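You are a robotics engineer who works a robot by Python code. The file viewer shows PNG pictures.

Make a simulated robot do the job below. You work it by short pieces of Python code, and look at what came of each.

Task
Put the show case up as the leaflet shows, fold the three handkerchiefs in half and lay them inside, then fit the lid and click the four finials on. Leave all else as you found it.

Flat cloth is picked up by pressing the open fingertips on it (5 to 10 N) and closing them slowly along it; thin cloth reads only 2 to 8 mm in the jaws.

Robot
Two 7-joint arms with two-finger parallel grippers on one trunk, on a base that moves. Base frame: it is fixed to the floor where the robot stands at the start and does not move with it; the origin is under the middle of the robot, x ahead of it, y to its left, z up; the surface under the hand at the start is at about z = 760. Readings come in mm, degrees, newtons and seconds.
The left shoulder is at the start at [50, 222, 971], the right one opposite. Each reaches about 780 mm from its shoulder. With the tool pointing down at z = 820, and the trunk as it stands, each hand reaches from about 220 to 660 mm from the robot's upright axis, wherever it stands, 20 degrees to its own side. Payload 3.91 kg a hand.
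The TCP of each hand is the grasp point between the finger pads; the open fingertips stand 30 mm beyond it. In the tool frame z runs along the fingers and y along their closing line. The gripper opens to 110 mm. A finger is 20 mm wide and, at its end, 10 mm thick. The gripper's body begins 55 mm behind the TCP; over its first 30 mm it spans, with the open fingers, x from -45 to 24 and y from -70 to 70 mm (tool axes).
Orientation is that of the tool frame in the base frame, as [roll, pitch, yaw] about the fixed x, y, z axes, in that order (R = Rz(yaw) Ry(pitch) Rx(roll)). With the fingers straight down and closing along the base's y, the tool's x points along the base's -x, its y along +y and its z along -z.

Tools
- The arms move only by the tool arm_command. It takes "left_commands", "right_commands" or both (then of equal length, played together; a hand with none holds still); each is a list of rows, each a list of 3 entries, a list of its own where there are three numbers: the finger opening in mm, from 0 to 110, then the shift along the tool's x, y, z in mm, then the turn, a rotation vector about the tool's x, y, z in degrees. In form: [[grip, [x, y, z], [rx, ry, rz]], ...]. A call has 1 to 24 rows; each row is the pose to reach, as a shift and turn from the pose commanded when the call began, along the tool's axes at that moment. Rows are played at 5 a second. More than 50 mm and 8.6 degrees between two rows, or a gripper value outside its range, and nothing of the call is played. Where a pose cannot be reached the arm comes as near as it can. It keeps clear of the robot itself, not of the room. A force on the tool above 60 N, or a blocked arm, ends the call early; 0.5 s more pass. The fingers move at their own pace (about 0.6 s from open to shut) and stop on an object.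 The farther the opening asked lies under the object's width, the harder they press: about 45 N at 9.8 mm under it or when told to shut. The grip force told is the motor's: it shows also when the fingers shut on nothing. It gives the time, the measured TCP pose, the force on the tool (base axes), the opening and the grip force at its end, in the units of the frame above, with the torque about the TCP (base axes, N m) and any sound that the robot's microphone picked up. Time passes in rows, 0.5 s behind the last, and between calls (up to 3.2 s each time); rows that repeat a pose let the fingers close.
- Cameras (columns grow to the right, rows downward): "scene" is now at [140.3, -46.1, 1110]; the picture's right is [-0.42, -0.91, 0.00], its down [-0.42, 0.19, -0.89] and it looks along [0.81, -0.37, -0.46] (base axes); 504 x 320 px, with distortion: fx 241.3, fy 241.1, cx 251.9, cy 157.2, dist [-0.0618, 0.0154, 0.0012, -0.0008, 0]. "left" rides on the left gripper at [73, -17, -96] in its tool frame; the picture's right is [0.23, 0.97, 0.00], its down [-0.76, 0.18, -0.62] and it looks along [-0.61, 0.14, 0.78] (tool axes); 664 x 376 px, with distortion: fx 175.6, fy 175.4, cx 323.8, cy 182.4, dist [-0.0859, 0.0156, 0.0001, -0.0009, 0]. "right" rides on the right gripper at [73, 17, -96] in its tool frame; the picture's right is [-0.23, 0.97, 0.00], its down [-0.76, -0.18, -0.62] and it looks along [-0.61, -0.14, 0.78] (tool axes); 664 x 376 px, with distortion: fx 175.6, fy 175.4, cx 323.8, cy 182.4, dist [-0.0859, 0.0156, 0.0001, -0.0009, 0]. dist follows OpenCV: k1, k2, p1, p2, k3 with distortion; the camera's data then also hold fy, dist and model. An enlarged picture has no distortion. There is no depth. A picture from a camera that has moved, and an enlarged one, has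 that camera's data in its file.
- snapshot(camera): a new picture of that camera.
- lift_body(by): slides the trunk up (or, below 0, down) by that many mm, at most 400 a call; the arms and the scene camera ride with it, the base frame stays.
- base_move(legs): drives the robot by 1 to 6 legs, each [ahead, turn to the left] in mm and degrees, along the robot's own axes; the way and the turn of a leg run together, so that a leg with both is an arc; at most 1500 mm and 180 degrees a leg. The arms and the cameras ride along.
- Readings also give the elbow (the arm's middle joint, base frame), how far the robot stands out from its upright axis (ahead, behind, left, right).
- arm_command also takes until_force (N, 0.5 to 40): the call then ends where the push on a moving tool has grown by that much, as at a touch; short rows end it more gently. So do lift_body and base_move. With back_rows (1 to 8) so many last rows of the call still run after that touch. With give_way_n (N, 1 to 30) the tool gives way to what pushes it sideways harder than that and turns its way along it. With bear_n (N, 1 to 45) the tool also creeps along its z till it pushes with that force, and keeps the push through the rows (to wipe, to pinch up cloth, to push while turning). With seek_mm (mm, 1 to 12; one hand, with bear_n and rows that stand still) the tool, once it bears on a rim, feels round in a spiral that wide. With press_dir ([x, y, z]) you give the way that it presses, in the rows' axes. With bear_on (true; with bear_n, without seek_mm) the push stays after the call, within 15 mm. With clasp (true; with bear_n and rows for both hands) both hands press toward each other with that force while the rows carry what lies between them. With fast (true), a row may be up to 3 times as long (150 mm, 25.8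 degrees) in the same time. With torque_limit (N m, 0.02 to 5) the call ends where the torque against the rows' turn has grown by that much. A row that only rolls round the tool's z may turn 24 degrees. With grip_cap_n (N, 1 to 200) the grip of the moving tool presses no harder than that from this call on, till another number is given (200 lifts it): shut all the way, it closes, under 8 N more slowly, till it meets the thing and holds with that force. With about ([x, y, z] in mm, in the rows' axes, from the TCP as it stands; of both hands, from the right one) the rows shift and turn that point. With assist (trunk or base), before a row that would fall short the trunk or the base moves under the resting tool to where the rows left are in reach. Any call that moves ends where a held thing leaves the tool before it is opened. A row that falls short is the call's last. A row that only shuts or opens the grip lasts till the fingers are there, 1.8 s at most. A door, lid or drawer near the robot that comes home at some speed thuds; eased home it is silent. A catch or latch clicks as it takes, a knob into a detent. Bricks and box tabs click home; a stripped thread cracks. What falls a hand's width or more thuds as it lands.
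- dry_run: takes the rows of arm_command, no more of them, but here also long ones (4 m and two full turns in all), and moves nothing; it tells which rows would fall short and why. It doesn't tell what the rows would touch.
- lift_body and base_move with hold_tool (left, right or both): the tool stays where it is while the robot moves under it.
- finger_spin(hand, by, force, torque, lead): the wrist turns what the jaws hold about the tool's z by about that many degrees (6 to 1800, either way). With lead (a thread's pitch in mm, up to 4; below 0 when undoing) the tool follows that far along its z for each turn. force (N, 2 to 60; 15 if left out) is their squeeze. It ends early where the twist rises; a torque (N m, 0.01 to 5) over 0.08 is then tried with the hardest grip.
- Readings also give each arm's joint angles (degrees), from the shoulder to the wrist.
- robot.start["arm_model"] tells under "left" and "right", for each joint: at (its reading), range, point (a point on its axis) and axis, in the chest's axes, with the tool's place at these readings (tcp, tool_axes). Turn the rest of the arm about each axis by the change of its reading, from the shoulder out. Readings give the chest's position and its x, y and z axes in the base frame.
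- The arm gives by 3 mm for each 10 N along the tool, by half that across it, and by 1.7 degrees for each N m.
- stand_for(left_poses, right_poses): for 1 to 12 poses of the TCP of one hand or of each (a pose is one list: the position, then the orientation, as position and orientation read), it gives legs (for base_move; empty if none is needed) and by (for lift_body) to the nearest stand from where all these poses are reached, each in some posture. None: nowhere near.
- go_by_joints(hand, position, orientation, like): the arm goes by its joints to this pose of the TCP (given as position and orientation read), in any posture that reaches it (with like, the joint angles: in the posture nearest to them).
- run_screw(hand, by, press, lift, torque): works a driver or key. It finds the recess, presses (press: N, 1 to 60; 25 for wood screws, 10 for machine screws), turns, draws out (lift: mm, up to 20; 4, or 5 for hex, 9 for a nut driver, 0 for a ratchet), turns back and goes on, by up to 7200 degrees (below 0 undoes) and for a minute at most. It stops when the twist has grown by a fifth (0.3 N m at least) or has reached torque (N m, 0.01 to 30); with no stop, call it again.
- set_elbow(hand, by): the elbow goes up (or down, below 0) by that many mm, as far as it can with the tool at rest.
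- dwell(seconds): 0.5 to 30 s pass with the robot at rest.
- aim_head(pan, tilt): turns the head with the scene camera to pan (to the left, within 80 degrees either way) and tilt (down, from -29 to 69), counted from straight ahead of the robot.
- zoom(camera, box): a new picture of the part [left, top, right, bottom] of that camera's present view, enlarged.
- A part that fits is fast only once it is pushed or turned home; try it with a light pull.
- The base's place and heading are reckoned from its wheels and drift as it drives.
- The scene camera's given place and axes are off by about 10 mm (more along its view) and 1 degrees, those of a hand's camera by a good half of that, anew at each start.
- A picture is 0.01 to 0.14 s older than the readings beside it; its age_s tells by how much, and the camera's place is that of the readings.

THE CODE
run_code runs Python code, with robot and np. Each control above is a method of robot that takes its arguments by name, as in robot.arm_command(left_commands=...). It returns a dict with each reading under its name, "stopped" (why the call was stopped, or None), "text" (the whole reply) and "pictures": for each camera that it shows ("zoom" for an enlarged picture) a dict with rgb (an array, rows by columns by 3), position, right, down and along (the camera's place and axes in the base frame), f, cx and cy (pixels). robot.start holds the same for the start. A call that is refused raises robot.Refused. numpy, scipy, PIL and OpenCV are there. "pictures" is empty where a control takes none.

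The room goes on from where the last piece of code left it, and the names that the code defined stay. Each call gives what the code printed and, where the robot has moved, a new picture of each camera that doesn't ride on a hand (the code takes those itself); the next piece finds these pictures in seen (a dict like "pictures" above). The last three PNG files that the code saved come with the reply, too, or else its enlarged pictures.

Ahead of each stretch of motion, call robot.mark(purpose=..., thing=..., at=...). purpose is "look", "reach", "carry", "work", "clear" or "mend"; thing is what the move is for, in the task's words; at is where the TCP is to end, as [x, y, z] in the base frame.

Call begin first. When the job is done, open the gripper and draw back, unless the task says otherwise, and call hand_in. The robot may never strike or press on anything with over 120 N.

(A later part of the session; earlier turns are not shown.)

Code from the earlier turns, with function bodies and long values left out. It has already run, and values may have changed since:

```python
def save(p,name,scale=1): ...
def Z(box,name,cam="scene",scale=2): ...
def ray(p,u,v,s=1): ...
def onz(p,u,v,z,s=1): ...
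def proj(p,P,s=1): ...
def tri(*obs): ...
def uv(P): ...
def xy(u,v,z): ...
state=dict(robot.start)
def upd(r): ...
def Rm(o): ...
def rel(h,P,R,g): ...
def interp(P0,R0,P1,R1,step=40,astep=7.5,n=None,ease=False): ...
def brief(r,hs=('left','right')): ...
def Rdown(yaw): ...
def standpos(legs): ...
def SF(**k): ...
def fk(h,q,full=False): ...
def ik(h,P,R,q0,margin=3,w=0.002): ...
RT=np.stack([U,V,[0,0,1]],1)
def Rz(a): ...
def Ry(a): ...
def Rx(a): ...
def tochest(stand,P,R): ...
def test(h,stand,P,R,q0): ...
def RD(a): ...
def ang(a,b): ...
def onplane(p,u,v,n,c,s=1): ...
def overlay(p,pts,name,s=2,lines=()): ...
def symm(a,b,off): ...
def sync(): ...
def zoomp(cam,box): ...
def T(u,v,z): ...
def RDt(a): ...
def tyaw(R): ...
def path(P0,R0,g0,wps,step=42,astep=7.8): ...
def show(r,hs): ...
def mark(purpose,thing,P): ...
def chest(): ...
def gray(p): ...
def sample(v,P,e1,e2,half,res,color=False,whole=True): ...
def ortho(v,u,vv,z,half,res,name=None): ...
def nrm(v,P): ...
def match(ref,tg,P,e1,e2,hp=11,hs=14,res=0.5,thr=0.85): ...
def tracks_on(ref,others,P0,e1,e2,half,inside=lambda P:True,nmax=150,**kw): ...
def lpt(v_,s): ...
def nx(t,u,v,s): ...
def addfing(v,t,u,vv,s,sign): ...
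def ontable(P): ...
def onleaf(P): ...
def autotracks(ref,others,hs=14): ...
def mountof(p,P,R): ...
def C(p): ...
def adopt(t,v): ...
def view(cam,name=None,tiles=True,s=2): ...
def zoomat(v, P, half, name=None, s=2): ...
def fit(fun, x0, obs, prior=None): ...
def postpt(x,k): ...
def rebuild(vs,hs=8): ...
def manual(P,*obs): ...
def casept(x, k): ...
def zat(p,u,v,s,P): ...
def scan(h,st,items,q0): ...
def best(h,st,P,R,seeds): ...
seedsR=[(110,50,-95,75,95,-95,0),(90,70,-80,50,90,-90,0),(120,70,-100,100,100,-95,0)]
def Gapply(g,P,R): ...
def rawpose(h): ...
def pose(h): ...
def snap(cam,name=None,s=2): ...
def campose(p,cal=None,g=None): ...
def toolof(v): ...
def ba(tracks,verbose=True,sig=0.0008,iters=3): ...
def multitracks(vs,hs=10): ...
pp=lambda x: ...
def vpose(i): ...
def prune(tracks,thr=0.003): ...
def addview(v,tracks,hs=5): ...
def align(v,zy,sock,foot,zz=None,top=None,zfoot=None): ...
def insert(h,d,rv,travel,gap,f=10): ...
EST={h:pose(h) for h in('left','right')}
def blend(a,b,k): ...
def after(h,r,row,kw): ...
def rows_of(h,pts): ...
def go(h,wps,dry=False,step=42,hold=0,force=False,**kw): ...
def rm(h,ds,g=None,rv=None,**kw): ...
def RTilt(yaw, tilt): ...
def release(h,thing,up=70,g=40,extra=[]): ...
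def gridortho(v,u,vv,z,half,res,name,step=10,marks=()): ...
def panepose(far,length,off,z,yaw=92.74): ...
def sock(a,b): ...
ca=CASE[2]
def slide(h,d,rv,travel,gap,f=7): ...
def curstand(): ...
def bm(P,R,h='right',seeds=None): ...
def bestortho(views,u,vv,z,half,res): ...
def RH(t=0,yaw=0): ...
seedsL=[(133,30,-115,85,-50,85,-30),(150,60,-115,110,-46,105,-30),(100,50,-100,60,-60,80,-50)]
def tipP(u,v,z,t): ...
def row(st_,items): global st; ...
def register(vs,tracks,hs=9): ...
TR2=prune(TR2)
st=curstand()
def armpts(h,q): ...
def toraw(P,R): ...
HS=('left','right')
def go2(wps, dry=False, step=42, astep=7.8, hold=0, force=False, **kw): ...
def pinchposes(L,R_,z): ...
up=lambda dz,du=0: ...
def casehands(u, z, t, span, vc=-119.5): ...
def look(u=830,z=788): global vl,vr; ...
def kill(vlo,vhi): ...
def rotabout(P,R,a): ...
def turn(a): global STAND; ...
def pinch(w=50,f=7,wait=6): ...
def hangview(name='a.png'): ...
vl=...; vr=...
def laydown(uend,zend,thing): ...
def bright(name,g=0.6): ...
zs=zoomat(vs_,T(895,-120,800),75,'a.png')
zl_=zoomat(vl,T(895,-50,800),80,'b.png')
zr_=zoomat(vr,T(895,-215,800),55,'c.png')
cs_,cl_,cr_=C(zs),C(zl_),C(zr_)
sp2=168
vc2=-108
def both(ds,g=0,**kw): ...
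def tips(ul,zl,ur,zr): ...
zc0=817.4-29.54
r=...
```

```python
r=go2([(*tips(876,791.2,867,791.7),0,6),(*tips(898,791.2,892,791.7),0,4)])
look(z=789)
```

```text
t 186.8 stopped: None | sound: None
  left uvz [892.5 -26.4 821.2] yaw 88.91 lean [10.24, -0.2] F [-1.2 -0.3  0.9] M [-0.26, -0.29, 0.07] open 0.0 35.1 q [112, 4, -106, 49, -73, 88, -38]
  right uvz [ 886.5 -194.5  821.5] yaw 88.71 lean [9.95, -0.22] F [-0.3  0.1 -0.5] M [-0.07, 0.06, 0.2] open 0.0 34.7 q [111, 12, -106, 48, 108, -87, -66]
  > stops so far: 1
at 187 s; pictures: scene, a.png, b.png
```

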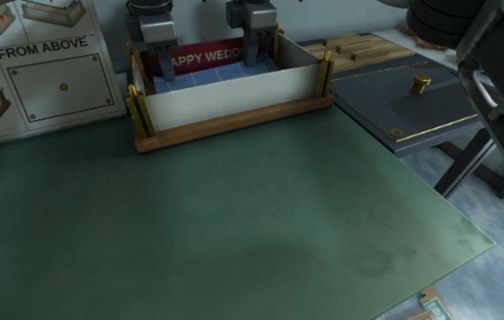

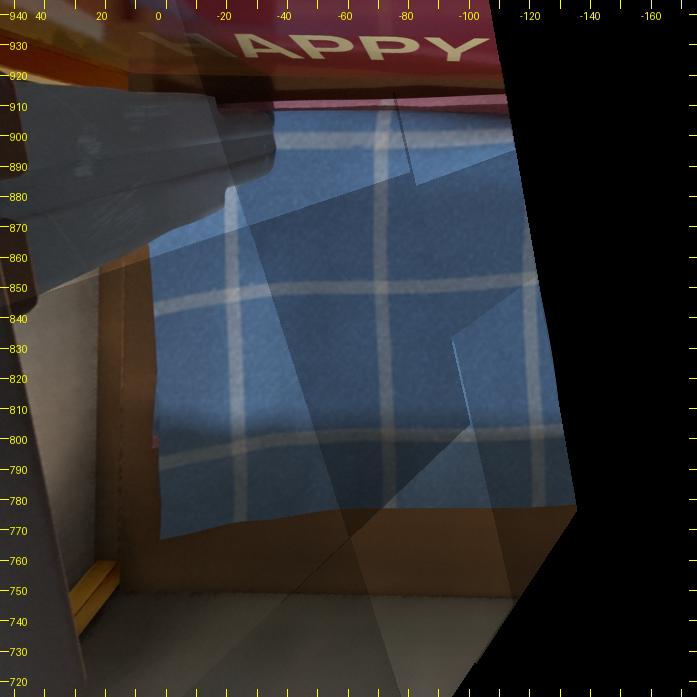

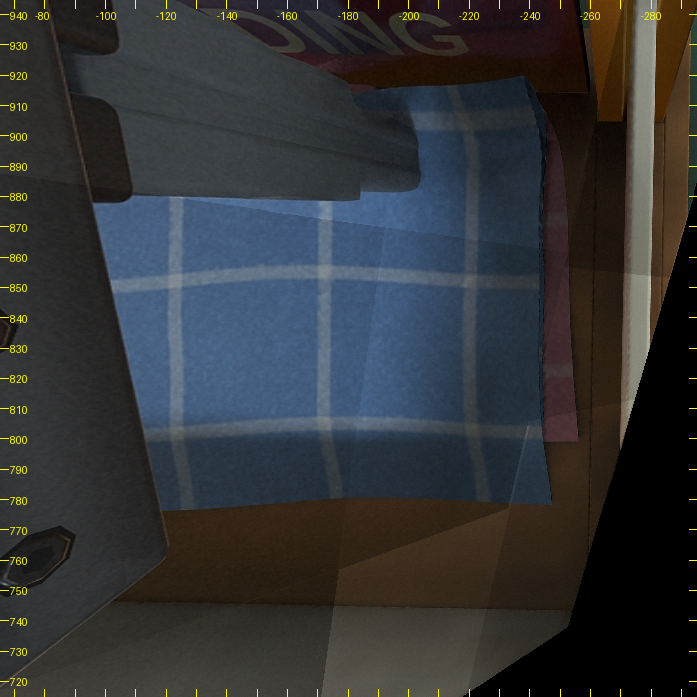

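```python
zl_=zoomat(vl,T(810,3,789),70,'a.png'); bright('a.png'); zr_=zoomat(vr,T(835,-246,789),120,'b.png'); bright('b.png')
vs_=view('scene',tiles=False); zs=zoomat(vs_,T(895,-120,800),75,'c.png'); bright('c.png')
```

```text
at 187 s; pictures: a.png, b.png, c.png
```

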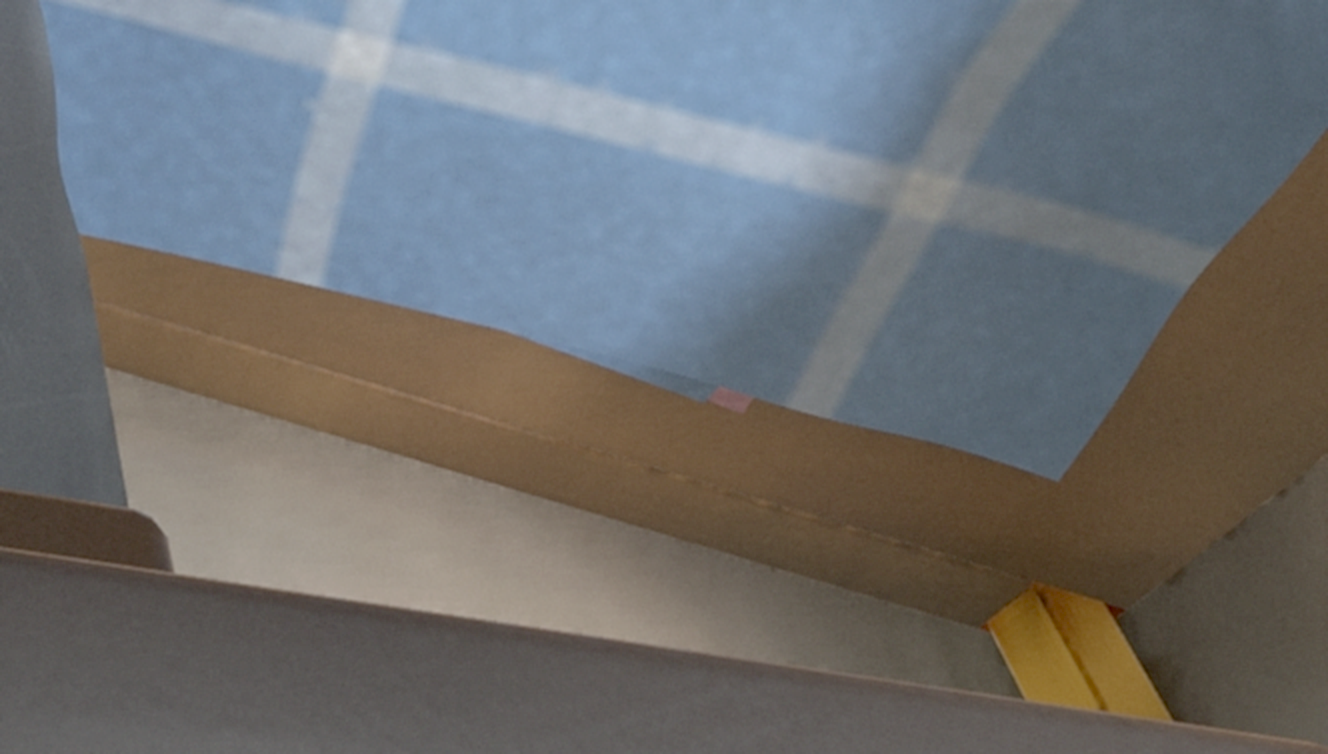

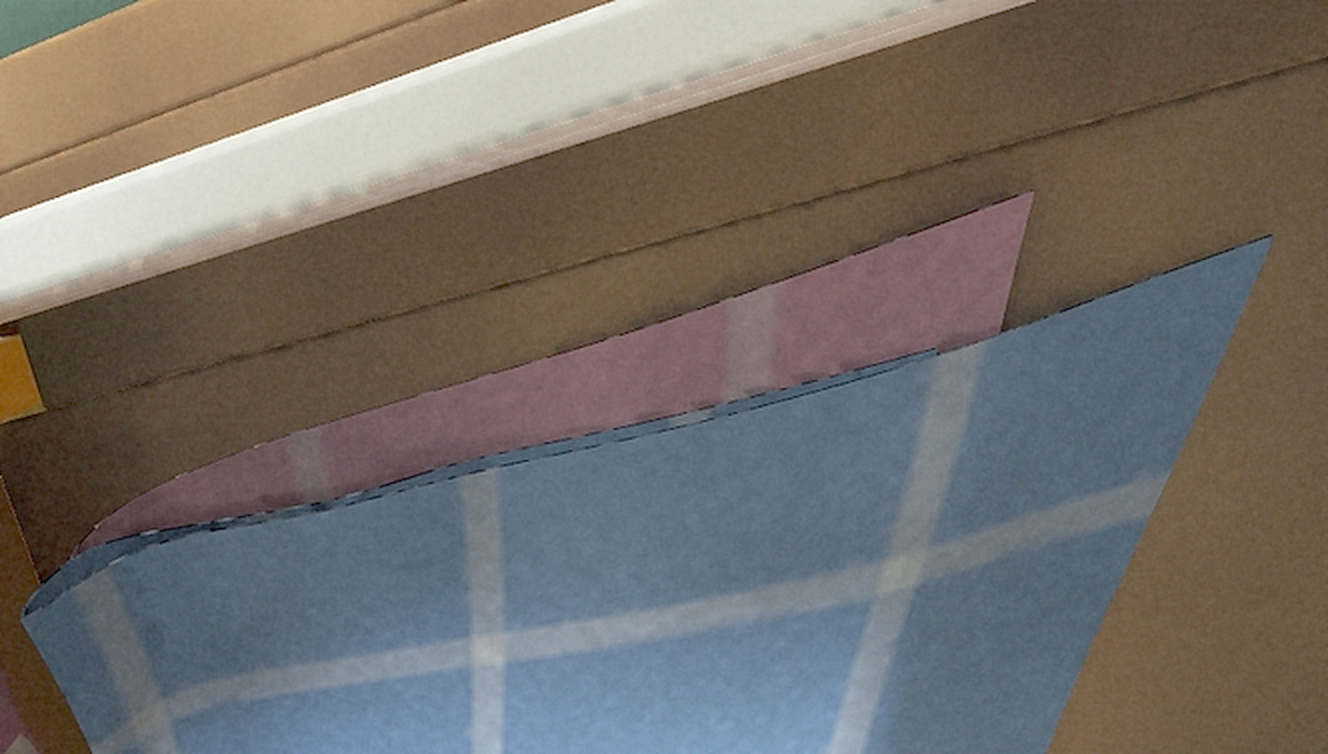

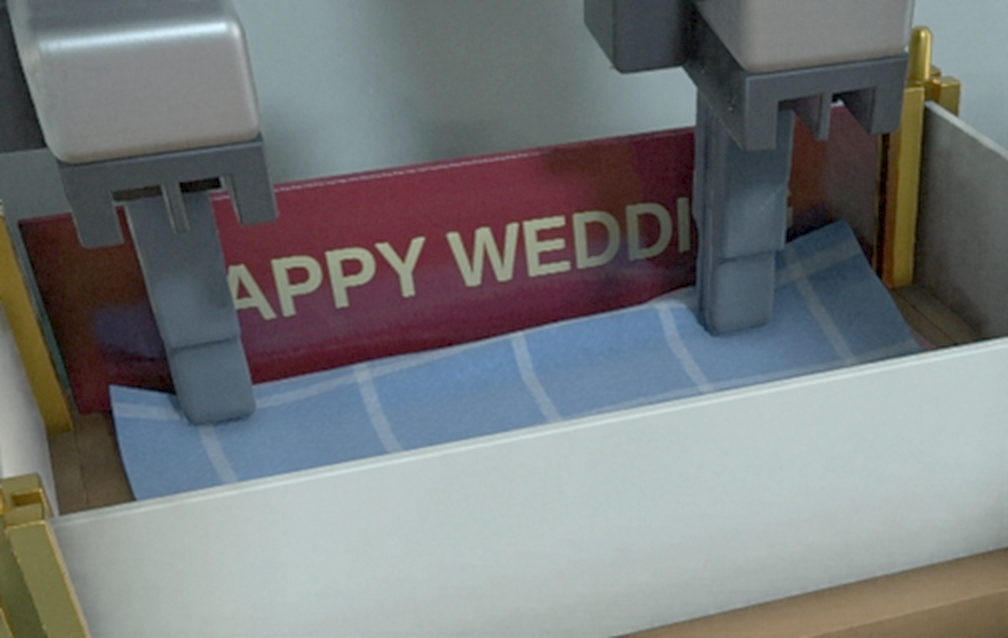

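```python
print(np.linalg.norm(onz(C(zr_),937,350,789,2)-onz(C(zr_),1272,235,787,2)),np.linalg.norm(onz(C(zl_),704,402,789,2)-onz(C(zl_),1060,481,787,2)))
R=RH(10,ca); tp=lambda u,v_,z:T(u,v_,z)-R[:,2]*30
PRr=tp(888,-194.6,815)
r=go2([(tp(894,-26,803),R,tp(891,-194.6,804),R,0,12),(tp(872,-8,800),R,PRr,R,0,20),(tp(874,-2,791.2),R,PRr,R,0,12),(tp(901,-2,791.2),R,PRr,R,0,4.5)])
mark('clear','blue handkerchief',casehands(850,895,8,212,-119.5)[0])
r=go2([(tp(900,-2,806),R,PRr+[0,0,12],R,0,10),(*casehands(850,895,8,212,-119.5),16,35)])
look(z=790)
zl_=zoomat(vl,T(830,5,791),85,'c.png'); bright('c.png')
```

```text
27.43477198851871 36.35360555246728
t 189.5 stopped: None | sound: None
  left uvz [895.5  -1.9 821.1] yaw 88.91 lean [9.85, 0.01] F [-1.9  0.2  0.9] M [-0.09, -0.53, -0.12] open 0.0 34.5 q [112, 8, -105, 53, -73, 88, -38]
  right uvz [ 883.  -194.4  844.5] yaw 89.21 lean [9.95, -0.14] F [-1.1  1.  -0.8] M [-0.01, -0.13, 0.1] open 0.0 34.5 q [112, 12, -104, 46, 108, -89, -67]
  > stops so far: 1
t 191.7 stopped: None | sound: None
  left uvz [847.6 -15.4 925. ] yaw 88.91 lean [8.07, -0.25] F [0.5 0.4 0.2] M [-0.21, -0.16, -0.12] open 16.1 0.0 q [122, 5, -100, 49, -68, 101, -37]
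  right uvz [ 844.1 -226.9  924. ] yaw 89.21 lean [7.67, -0.21] F [-1.7 -0.4  0.5] M [0.19, -0.06, 0.23] open 16.1 0.1 q [121, 16, -103, 46, 112, -100, -70]
  > stops so far: 1
at 192 s; pictures: scene, a.png, b.png, c.png
```

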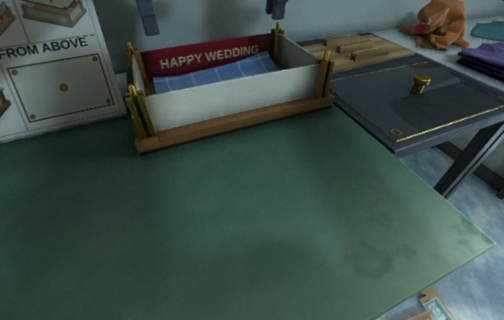

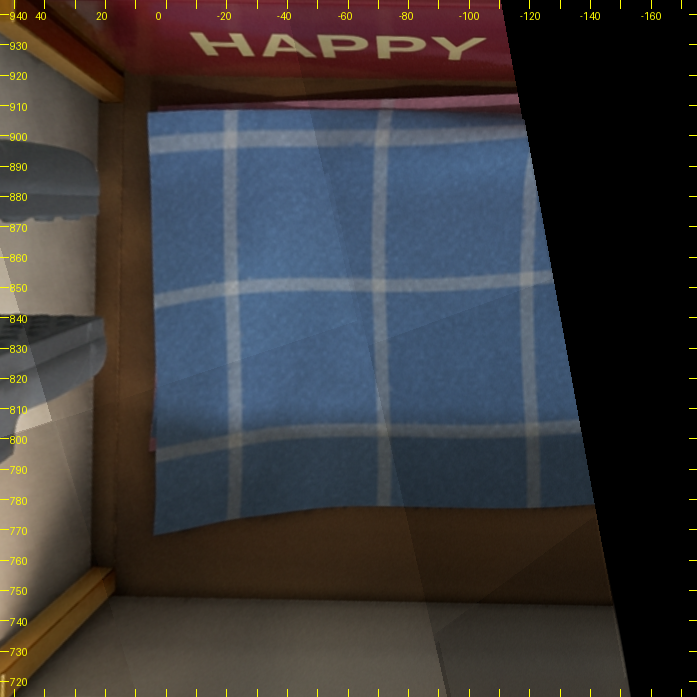

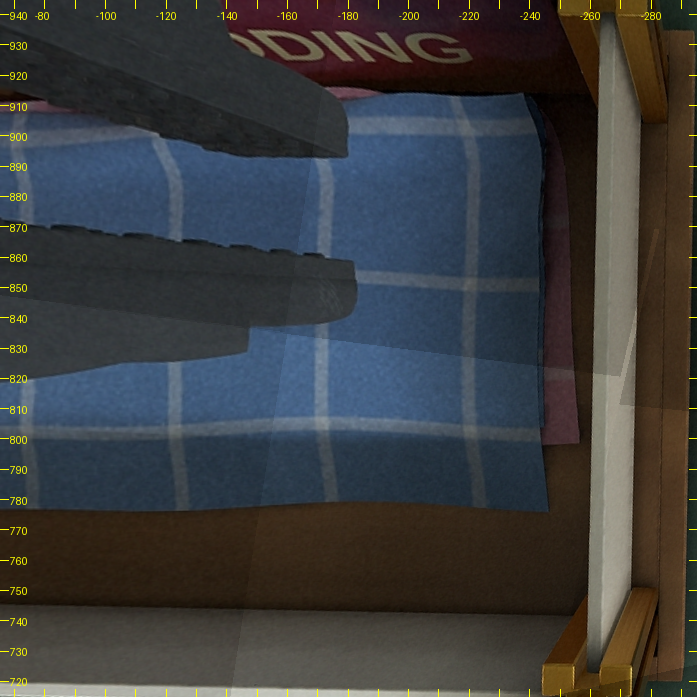

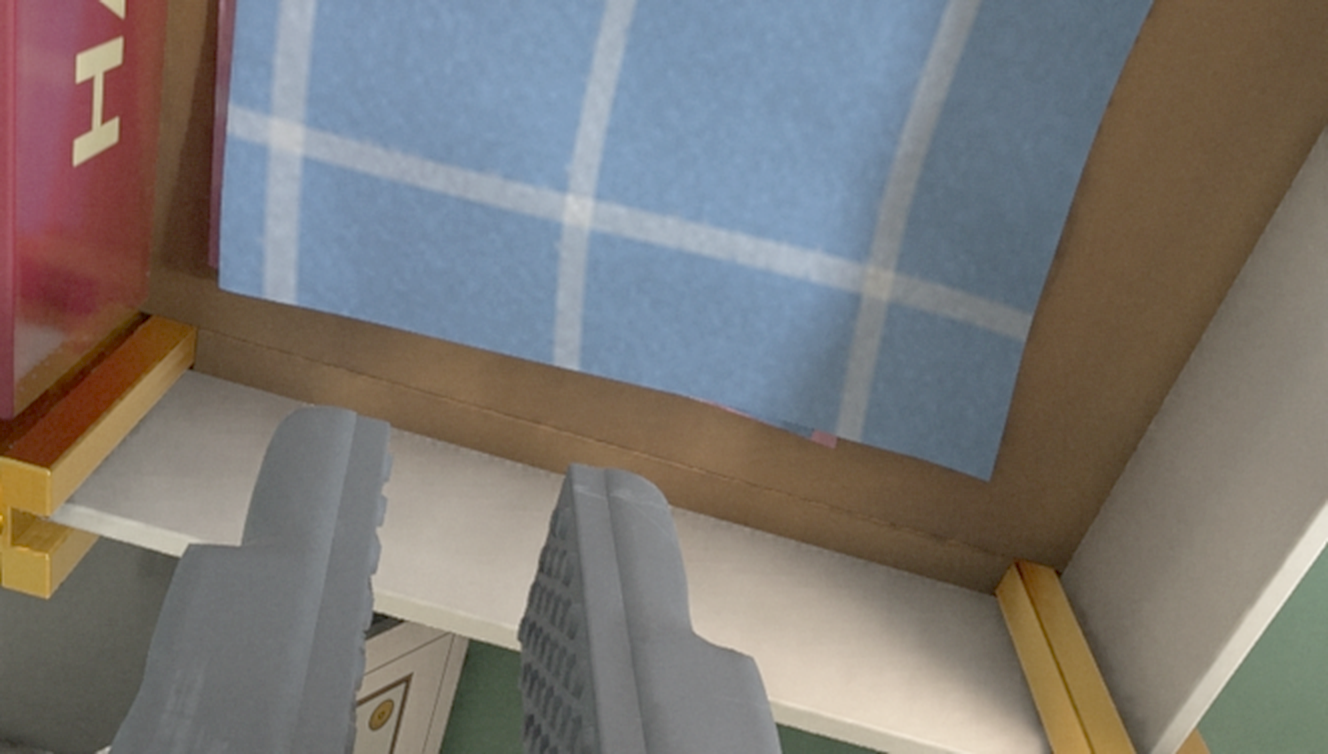

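```python
vs=view('scene','a.png')
print(curstand(), seedsL, seedsR, st)
print(state['left_joint angles'],state['right_joint angles'],state['trunk travel left (down, up)'])
```

```text
(np.float64(310.35348322411005), np.float64(35.53812816484239), np.float64(-10.57678410274093), np.float64(872.9)) [(133, 30, -115, 85, -50, 85, -30), (150, 60, -115, 110, -46, 105, -30), (100, 50, -100, 60, -60, 80, -50)] [(110, 50, -95, 75, 95, -95, 0), (90, 70, -80, 50, 90, -90, 0), (120, 70, -100, 100, 100, -95, 0)] (np.float64(310.170537024823), np.float64(35.90937442025182), np.float64(-11.316316803433836), np.float64(871.5))
[121.8, 4.8, -100.0, 48.9, -67.8, 100.6, -36.7] [120.7, 15.9, -103.2, 45.7, 111.6, -100.2, -70.3] [-115.0, 368.0]
at 192 s; pictures: a.png
```

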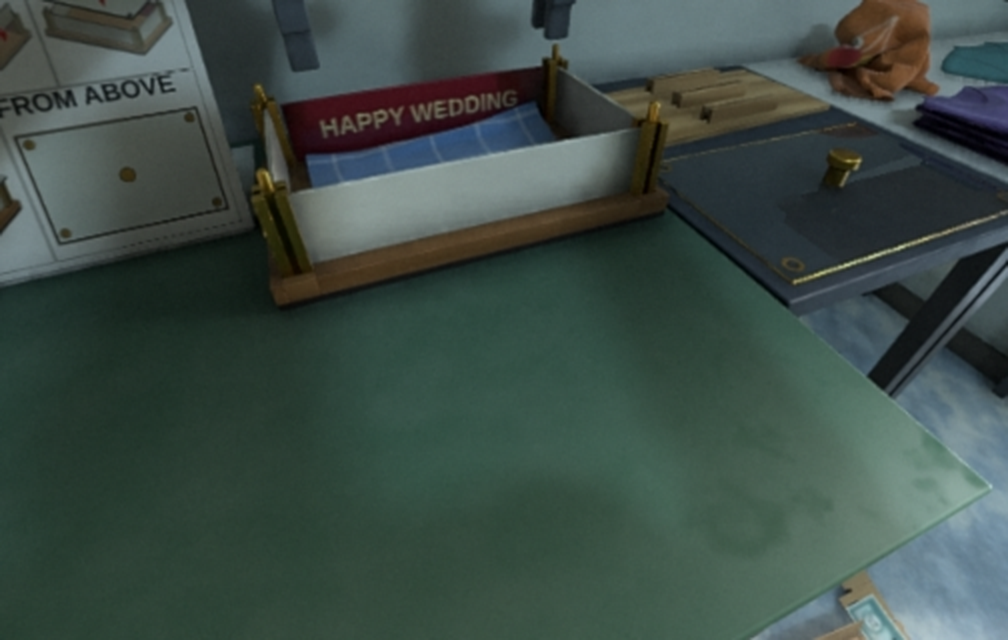

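```python
PLw=(586-7,486); PRw=(575-7,273)
qL=[tuple(state['left_joint angles'])]+list(seedsL); qR=[tuple(state['right_joint angles'])]+list(seedsR)
for hd in (36,40,42,45,48):
    st=(310.3,35.5,hd,872.)
    for z in (790,905,925):
        a,b,c,d=pinchposes(PLw,PRw,z)
        print(hd,z,bm(a,b,'left',qL),bm(c,d,'right',qR))
print(state['stands out'])
```

```text
36 790 (27, [119, 39, -112, 89, -68, 88, -84]) (31, [121, 8, -101, 99, 120, -80, 34])
36 905 (19, [136, 31, -121, 76, -53, 96, -93]) (23, [133, 7, -97, 86, 133, -92, 26])
36 925 (16, [137, 30, -121, 72, -52, 99, -94]) (22, [136, 6, -99, 83, 136, -93, 24])
40 790 (29, [119, 32, -114, 84, -65, 86, -87]) (35, [122, 12, -102, 102, 120, -79, 37])
40 905 (20, [133, 25, -120, 71, -51, 95, -96]) (24, [134, 11, -98, 90, 133, -91, 29])
40 925 (17, [134, 24, -120, 67, -50, 98, -97]) (22, [137, 10, -100, 87, 136, -93, 26])
42 790 (29, [118, 29, -113, 82, -64, 86, -88]) (36, [122, 14, -103, 104, 119, -79, 38])
42 905 (20, [132, 22, -120, 68, -50, 95, -97]) (24, [134, 13, -99, 92, 133, -91, 30])
42 925 (18, [135, 20, -122, 64, -47, 97, -100]) (22, [137, 12, -101, 88, 136, -93, 28])
45 790 (29, [117, 24, -113, 78, -64, 86, -90]) (36, [123, 18, -104, 107, 119, -79, 41])
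45 905 (20, [131, 17, -119, 64, -49, 95, -100]) (24, [135, 16, -100, 94, 133, -91, 32])
45 925 (18, [133, 15, -122, 60, -46, 97, -102]) (22, [138, 16, -101, 91, 136, -93, 30])
48 790 (29, [116, 20, -112, 74, -63, 86, -93]) (34, [123, 21, -104, 110, 119, -79, 43])
48 905 (19, [130, 12, -119, 59, -48, 96, -102]) (24, [136, 20, -101, 97, 133, -91, 35])
48 925 (17, [132, 10, -121, 55, -45, 98, -105]) (22, [139, 19, -102, 94, 136, -93, 32])
[620.0, 290.0, 300.0, 350.0]
at 192 s; pictures: none, as the robot has not moved
```

```python
for hd in (20,24,28,32):
    st=(310.3,35.5,hd,872.)
    for z in (790,925):
        a,b,c,d=pinchposes(PLw,PRw,z)
        print(hd,z,bm(a,b,'left',qL),bm(c,d,'right',qR))
for da in (38,42,46):
    a,b,c,d=pinchposes(PLw,PRw,905)
    print(da,uv(rotabout(a,b,-da)[0]),uv(rotabout(c,d,-da)[0]),tyaw(rotabout(a,b,-da)[1]))
```

```text
20 790 (20, [128, 66, -116, 105, -74, 95, -76]) (13, [116, -10, -94, 84, 116, -85, 24])
20 925 (10, [150, 53, -127, 89, -58, 105, -84]) (11, [135, -12, -94, 67, 136, -95, 12])
24 790 (23, [125, 59, -115, 101, -72, 92, -78]) (18, [118, -5, -97, 88, 118, -83, 26])
24 925 (12, [145, 48, -123, 86, -57, 103, -86]) (16, [135, -7, -96, 71, 136, -95, 15])
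28 790 (25, [123, 52, -114, 98, -70, 90, -80]) (22, [118, -1, -98, 91, 118, -82, 29])
28 925 (14, [142, 42, -122, 82, -55, 101, -89]) (20, [135, -3, -97, 75, 136, -94, 18])
32 790 (26, [121, 46, -113, 93, -69, 89, -82]) (26, [118, 3, -98, 95, 118, -82, 32])
32 925 (15, [139, 36, -122, 77, -53, 100, -91]) (22, [136, 1, -98, 79, 136, -93, 21])
38 [799.4 225.1 905. ] [659.6  64.  905. ] 49.043689342496336
42 [811.4 190.5 905. ] [660.7  39.6 905. ] 45.043689342496336
46 [821.  155.2 905. ] [660.1  15.2 905. ] 41.04368934249633
at 192 s; pictures: none, as the robot has not moved
```

```python
da=40
a,b,c,d=pinchposes(PLw,PRw,905)
mark('reach','white handkerchief',a-[0,0,110])
A=rotabout(a,b,-da); B=rotabout(c,d,-da)
r=go2([(*A,*B,50)])
if r is not None and not r['stopped']:
    turn(da)
    vs=view('scene','a.png'); vl=view('left','b.png'); vr=view('right','c.png')
```

```text
t 193.9 stopped: None | sound: None
  left uvz [805.6 207.5 904.9] yaw 47.21 lean [-0.14, -0.15] F [ 0.4 -1.   1.3] M [0.07, -0.21, -0.07] open 49.9 0.0 q [127, 45, -103, 83, -65, 107, -83]
  right uvz [660.5  52.4 905.7] yaw 47.01 lean [-0.07, 0.07] F [-0.8 -0.3  0.9] M [0.13, 0.04, 0.23] open 49.9 0.1 q [135, -1, -100, 80, 136, -90, 19]
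  > stops so far: 1
t 196.2 stopped: None | sound: None
  left uvz [575.4 487.5 905. ] yaw 87.81 lean [-0.01, -0.2] F [0.2 0.1 0.1] M [0.1, -0.15, -0.18] open 49.9 0.1 q [127, 45, -103, 84, -66, 107, -83]
  right uvz [566.1 275.6 905.6] yaw 87.61 lean [-0.1, 0.0] F [-0.7 -1.5  0.9] M [0.15, 0.08, 0.15] open 49.9 0.0 q [135, -1, -100, 80, 136, -90, 19]
  > stops so far: 1
[310.4  35.4  29.9 873.2]
at 196 s; pictures: scene, a.png, b.png, c.png
```

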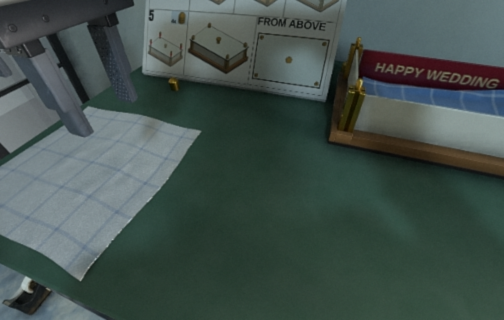

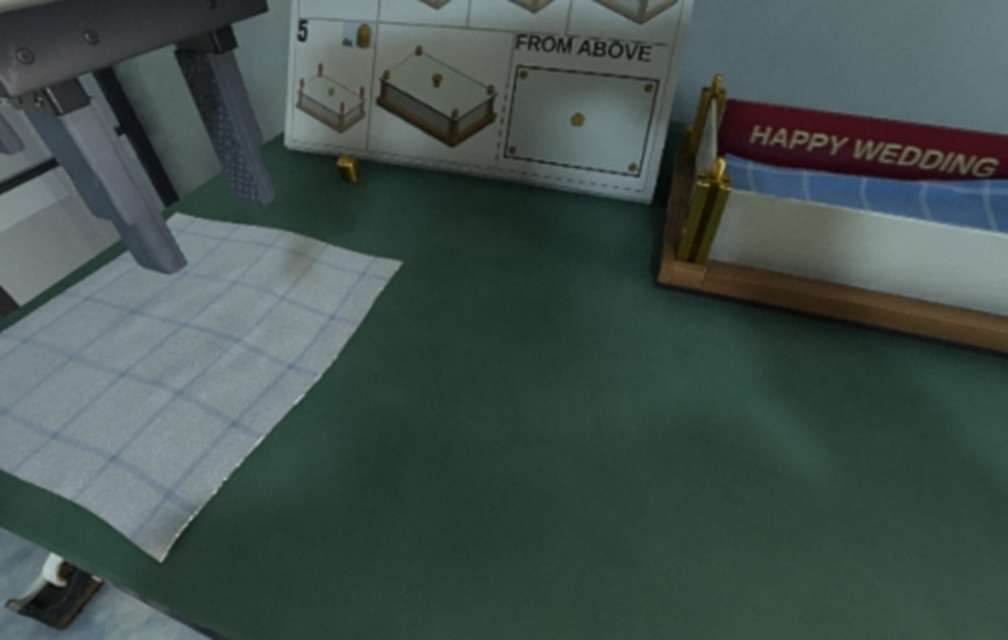

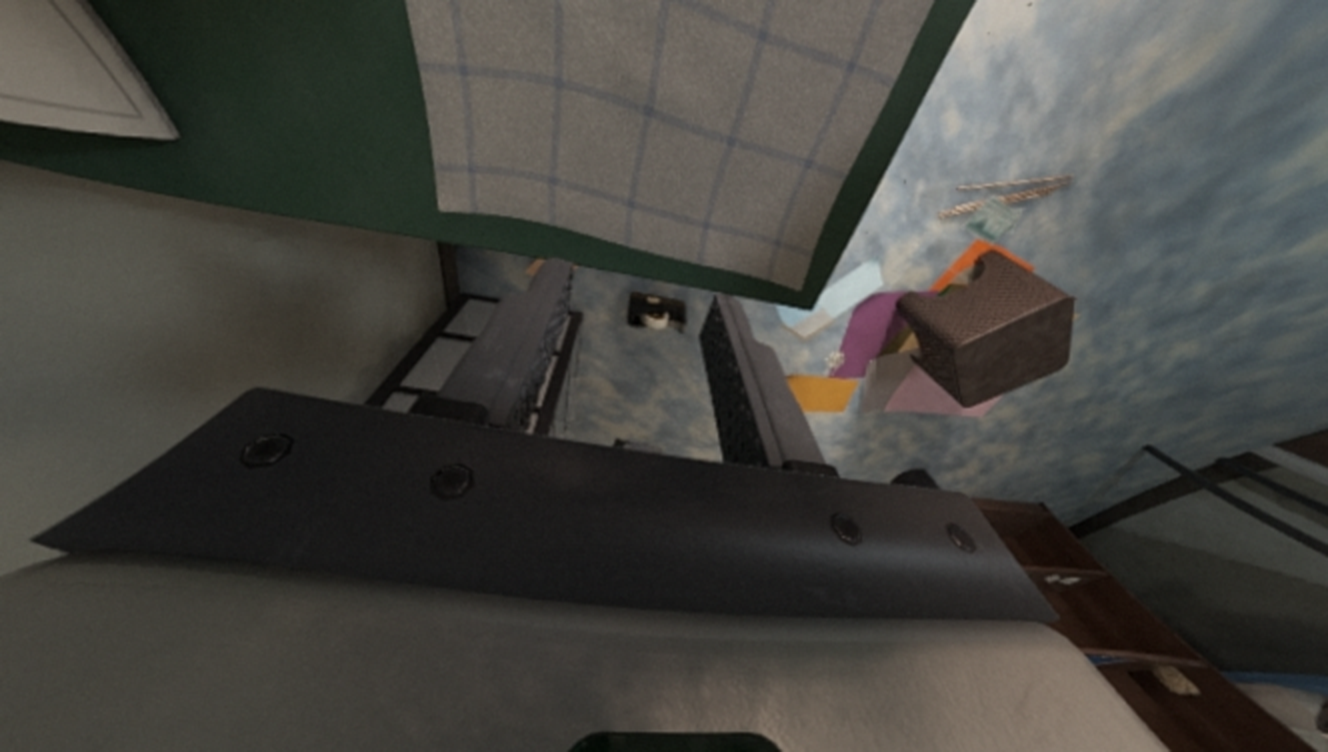

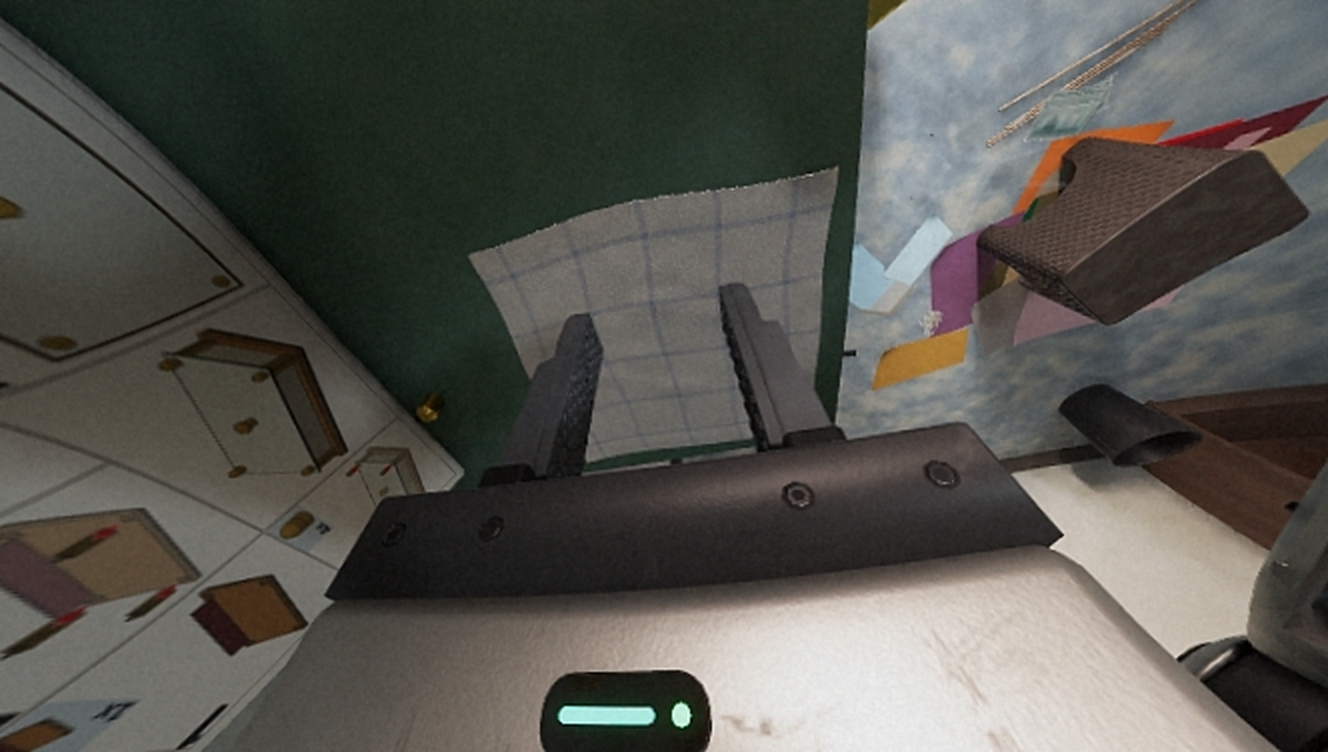

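```python
register([vs,vl,vr],TR2)
fl=gridortho(vl,583,470,762,150,0.35,'a.png',marks=[PLw]); fr=gridortho(vr,575,290,762,150,0.35,'b.png',marks=[PRw])
print(uv(pose('left')[0]),uv(pose('right')[0]))
```

```text
register 150 G [-1.7 -1.4] -0.26 med res 0.22
[578.  486.4 905. ] [567.4 274.5 905.6]
at 196 s; pictures: a.png, b.png
```

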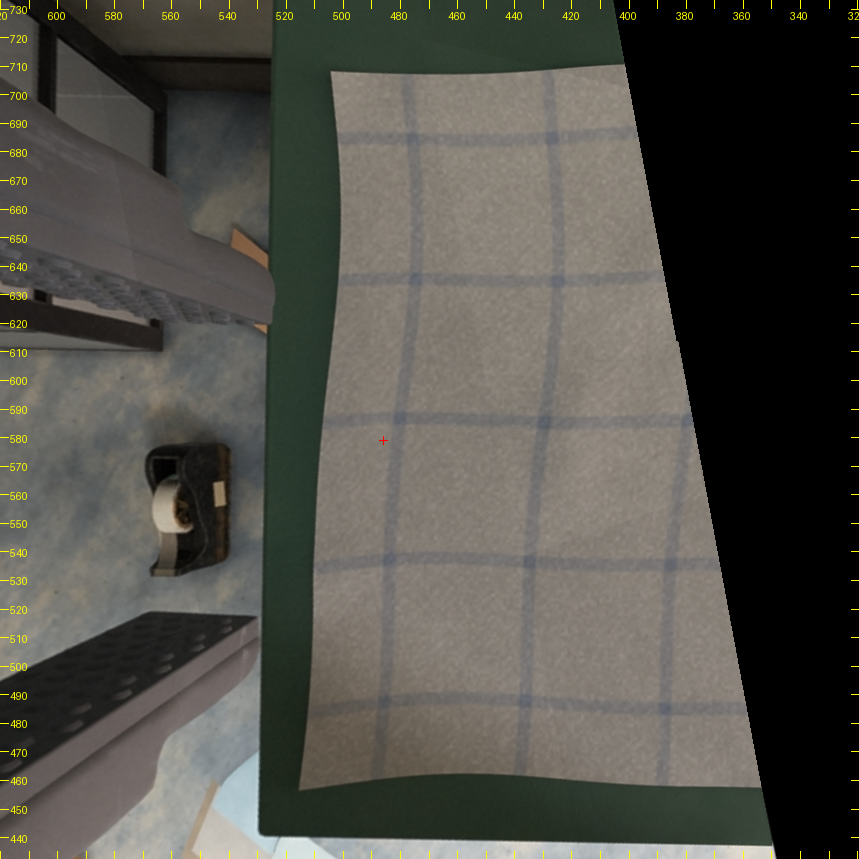

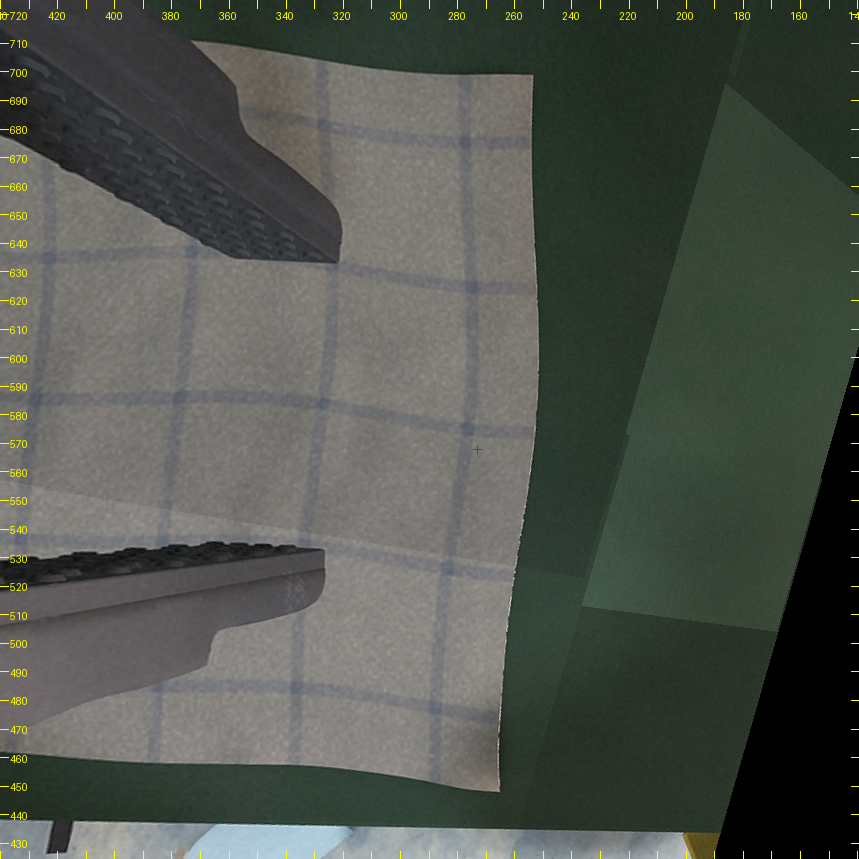

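```python
PLw=(577.5,486); PRw=(567,273.5)
a,b,c,d=pinchposes(PLw,PRw,795)
mark('reach','white handkerchief',a)
r=go2([(a+[0,0,25],b,c+[0,0,25],d,50),(a,b,c,d,50,14)])
if r is not None and not r['stopped']:
    mark('work','white handkerchief',a-[0,0,4])
    r=pinch()
    vl=view('left','b.png'); vr=view('right','c.png')
```

```text
t 198.1 stopped: None | sound: None
  left uvz [577.2 486.6 795. ] yaw 87.54 lean [-0.01, -0.2] F [-0.2 -0.6  1.4] M [0.09, -0.1, -0.03] open 49.9 0.0 q [117, 51, -106, 96, -73, 94, -79]
  right uvz [566.8 273.6 795.8] yaw 87.24 lean [-0.1, 0.0] F [-1.  -0.3  1.3] M [0.07, 0.08, -0.11] open 49.9 0.1 q [127, -1, -106, 92, 128, -75, 25]
  > stops so far: 1
t 204.0 stopped: None | sound: None
  left uvz [576.7 485.6 791.3] yaw 87.34 lean [0.2, 0.09] F [-0.2 -0.7  7.2] M [0.19, -0.1, -0.2] open 1.8 45.3 q [116, 52, -105, 97, -74, 94, -79]
  right uvz [565.5 273.6 791.3] yaw 87.04 lean [0.01, 0.2] F [-2.7  1.2  6.9] M [0.01, 0.07, 0.13] open 1.8 45.3 q [127, -1, -106, 93, 128, -74, 26]
  > left_mean force: [-0.67, -0.85, 6.28]
  > right_mean force: [-0.93, 0.59, 6.02]
  > stops so far: 1
at 204 s; pictures: scene, b.png, c.png
```

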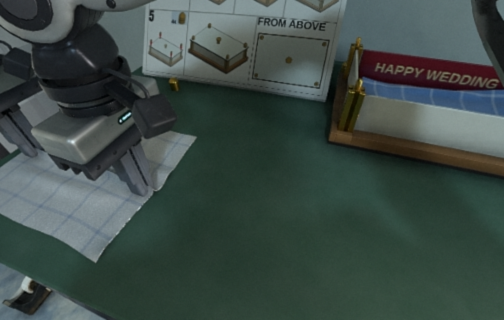

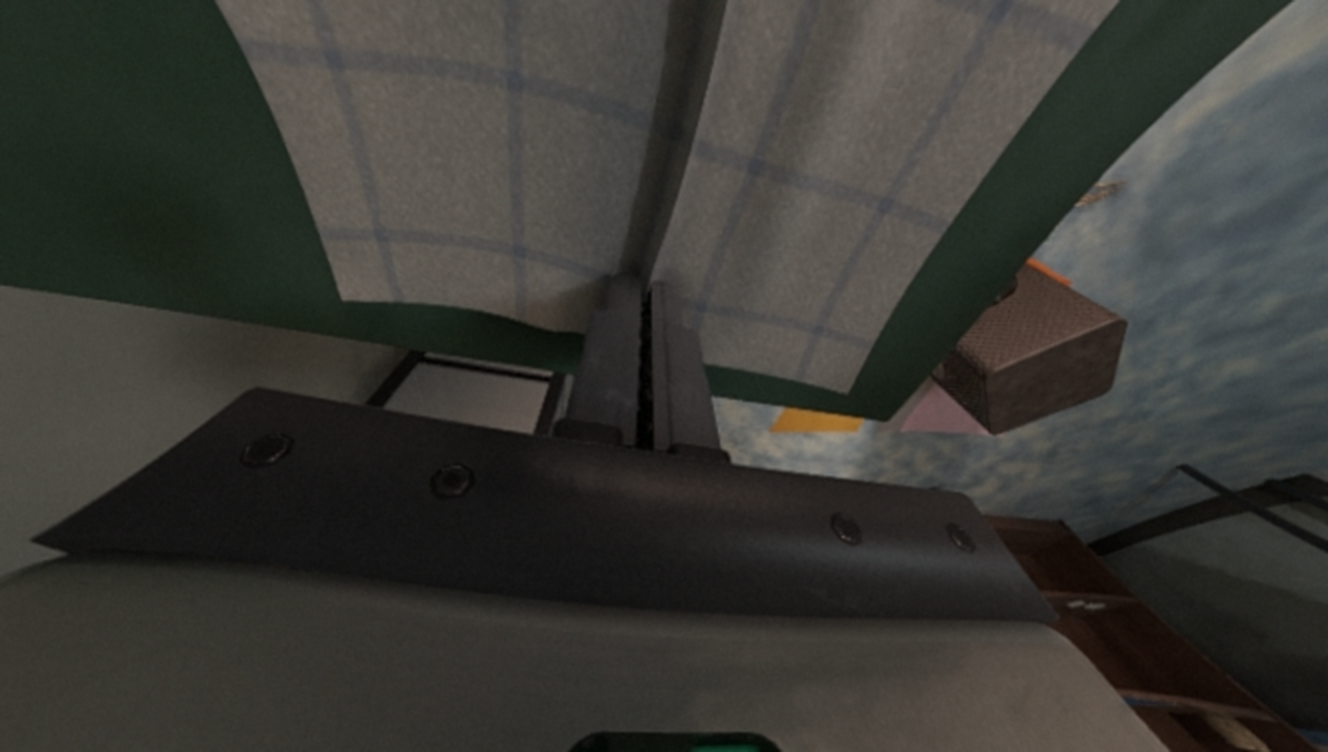

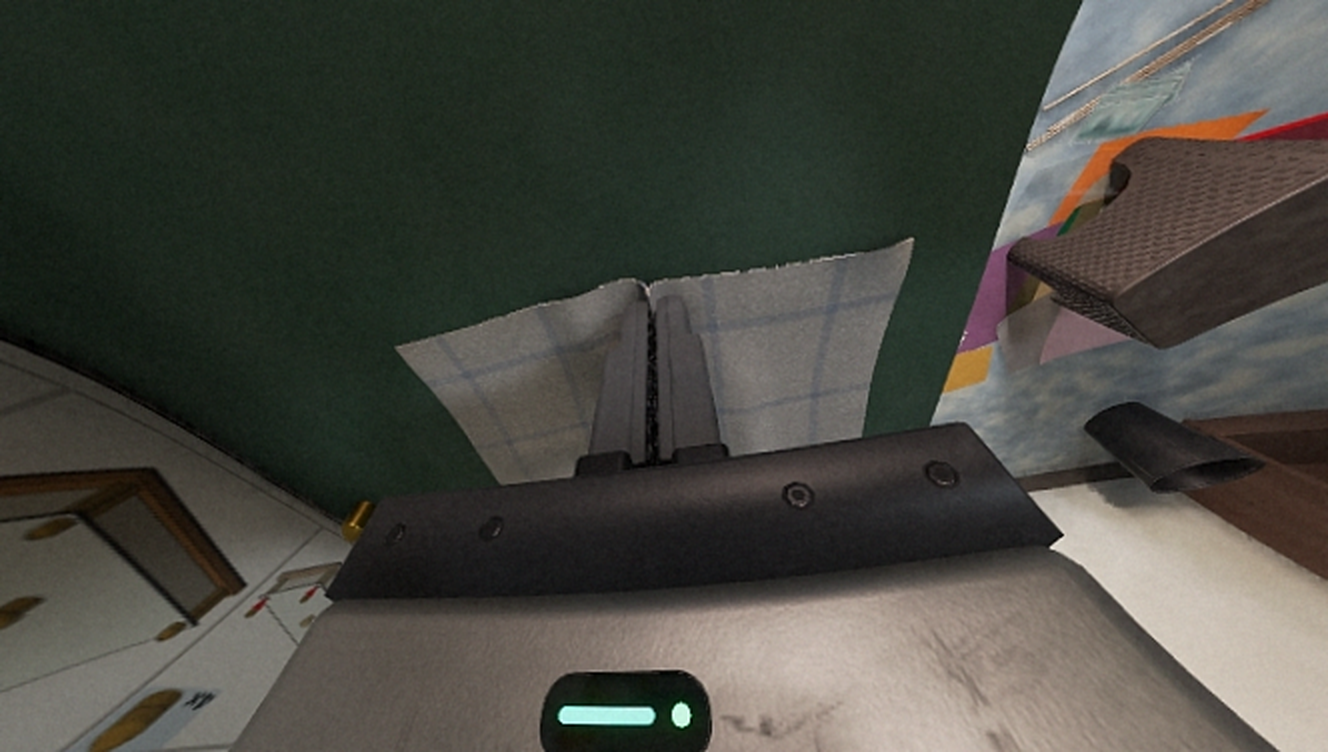

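```python
fl=gridortho(vl,580,470,762,130,0.3,'a.png',marks=[PLw]); fr=gridortho(vr,570,290,762,130,0.3,'b.png',marks=[PRw])
print({h:uv(EST[h][0]) for h in HS})
```

```text
{'left': array([576.7, 485.6, 787.7]), 'right': array([565.5, 273.6, 787.8])}
at 204 s; pictures: a.png, b.png
```

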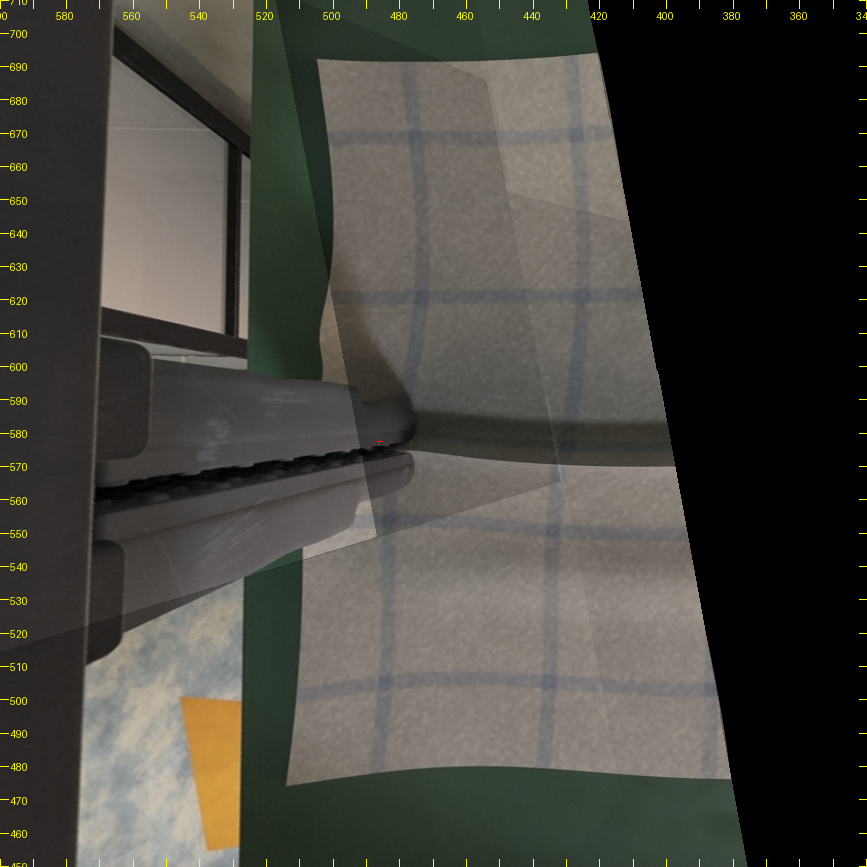

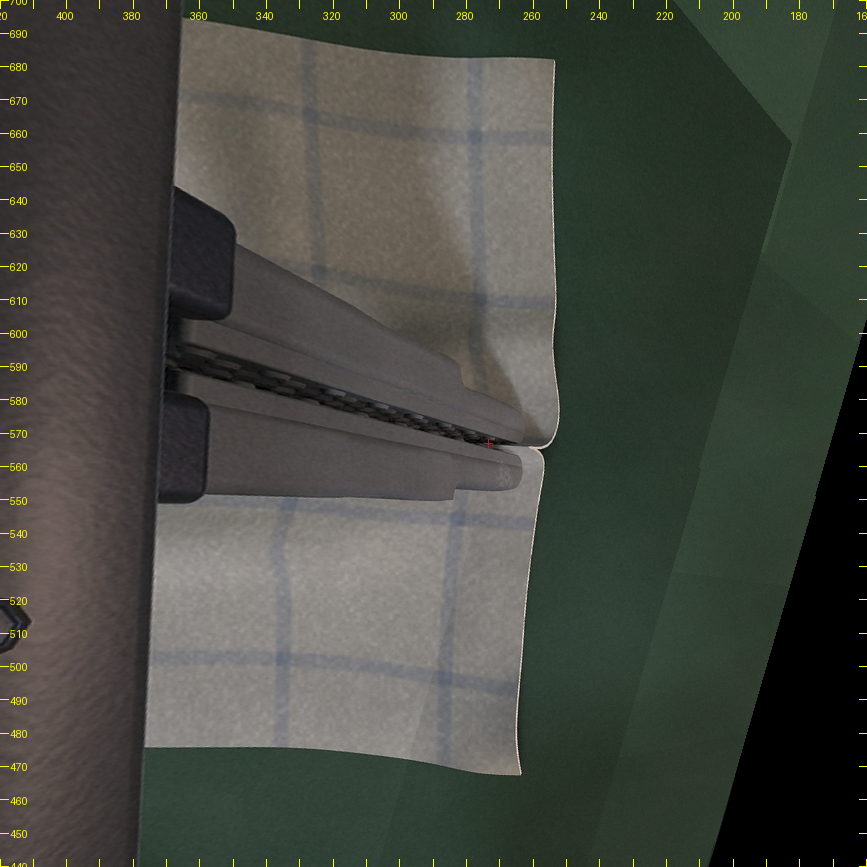

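```python
(P1,R1),(P2,R2)=[(np.r_[EST[h][0][:2],791.3],EST[h][1]) for h in ('left','right')]
mark('work','white handkerchief',up(132,8)[0])
r=go2([(*up(8),5),(*up(40),11),(*up(132,8),15)])
vs=view('scene','b.png'); vr=view('right','c.png')
```

```text
t 207.1 stopped: None | sound: None
  left uvz [585.1 485.9 924. ] yaw 87.24 lean [-0.01, -0.2] F [ 0.7 -0.7  0.2] M [0.04, -0.18, -0.13] open 1.8 45.6 q [129, 42, -104, 79, -64, 108, -85]
  right uvz [575.  273.5 923.3] yaw 87.04 lean [0.11, 0.09] F [-0.9  1.   0.3] M [-0.13, 0.01, -0.02] open 1.8 45.2 q [135, -1, -98, 77, 135, -94, 18]
  > stops so far: 1
at 208 s; pictures: scene, b.png, c.png
```

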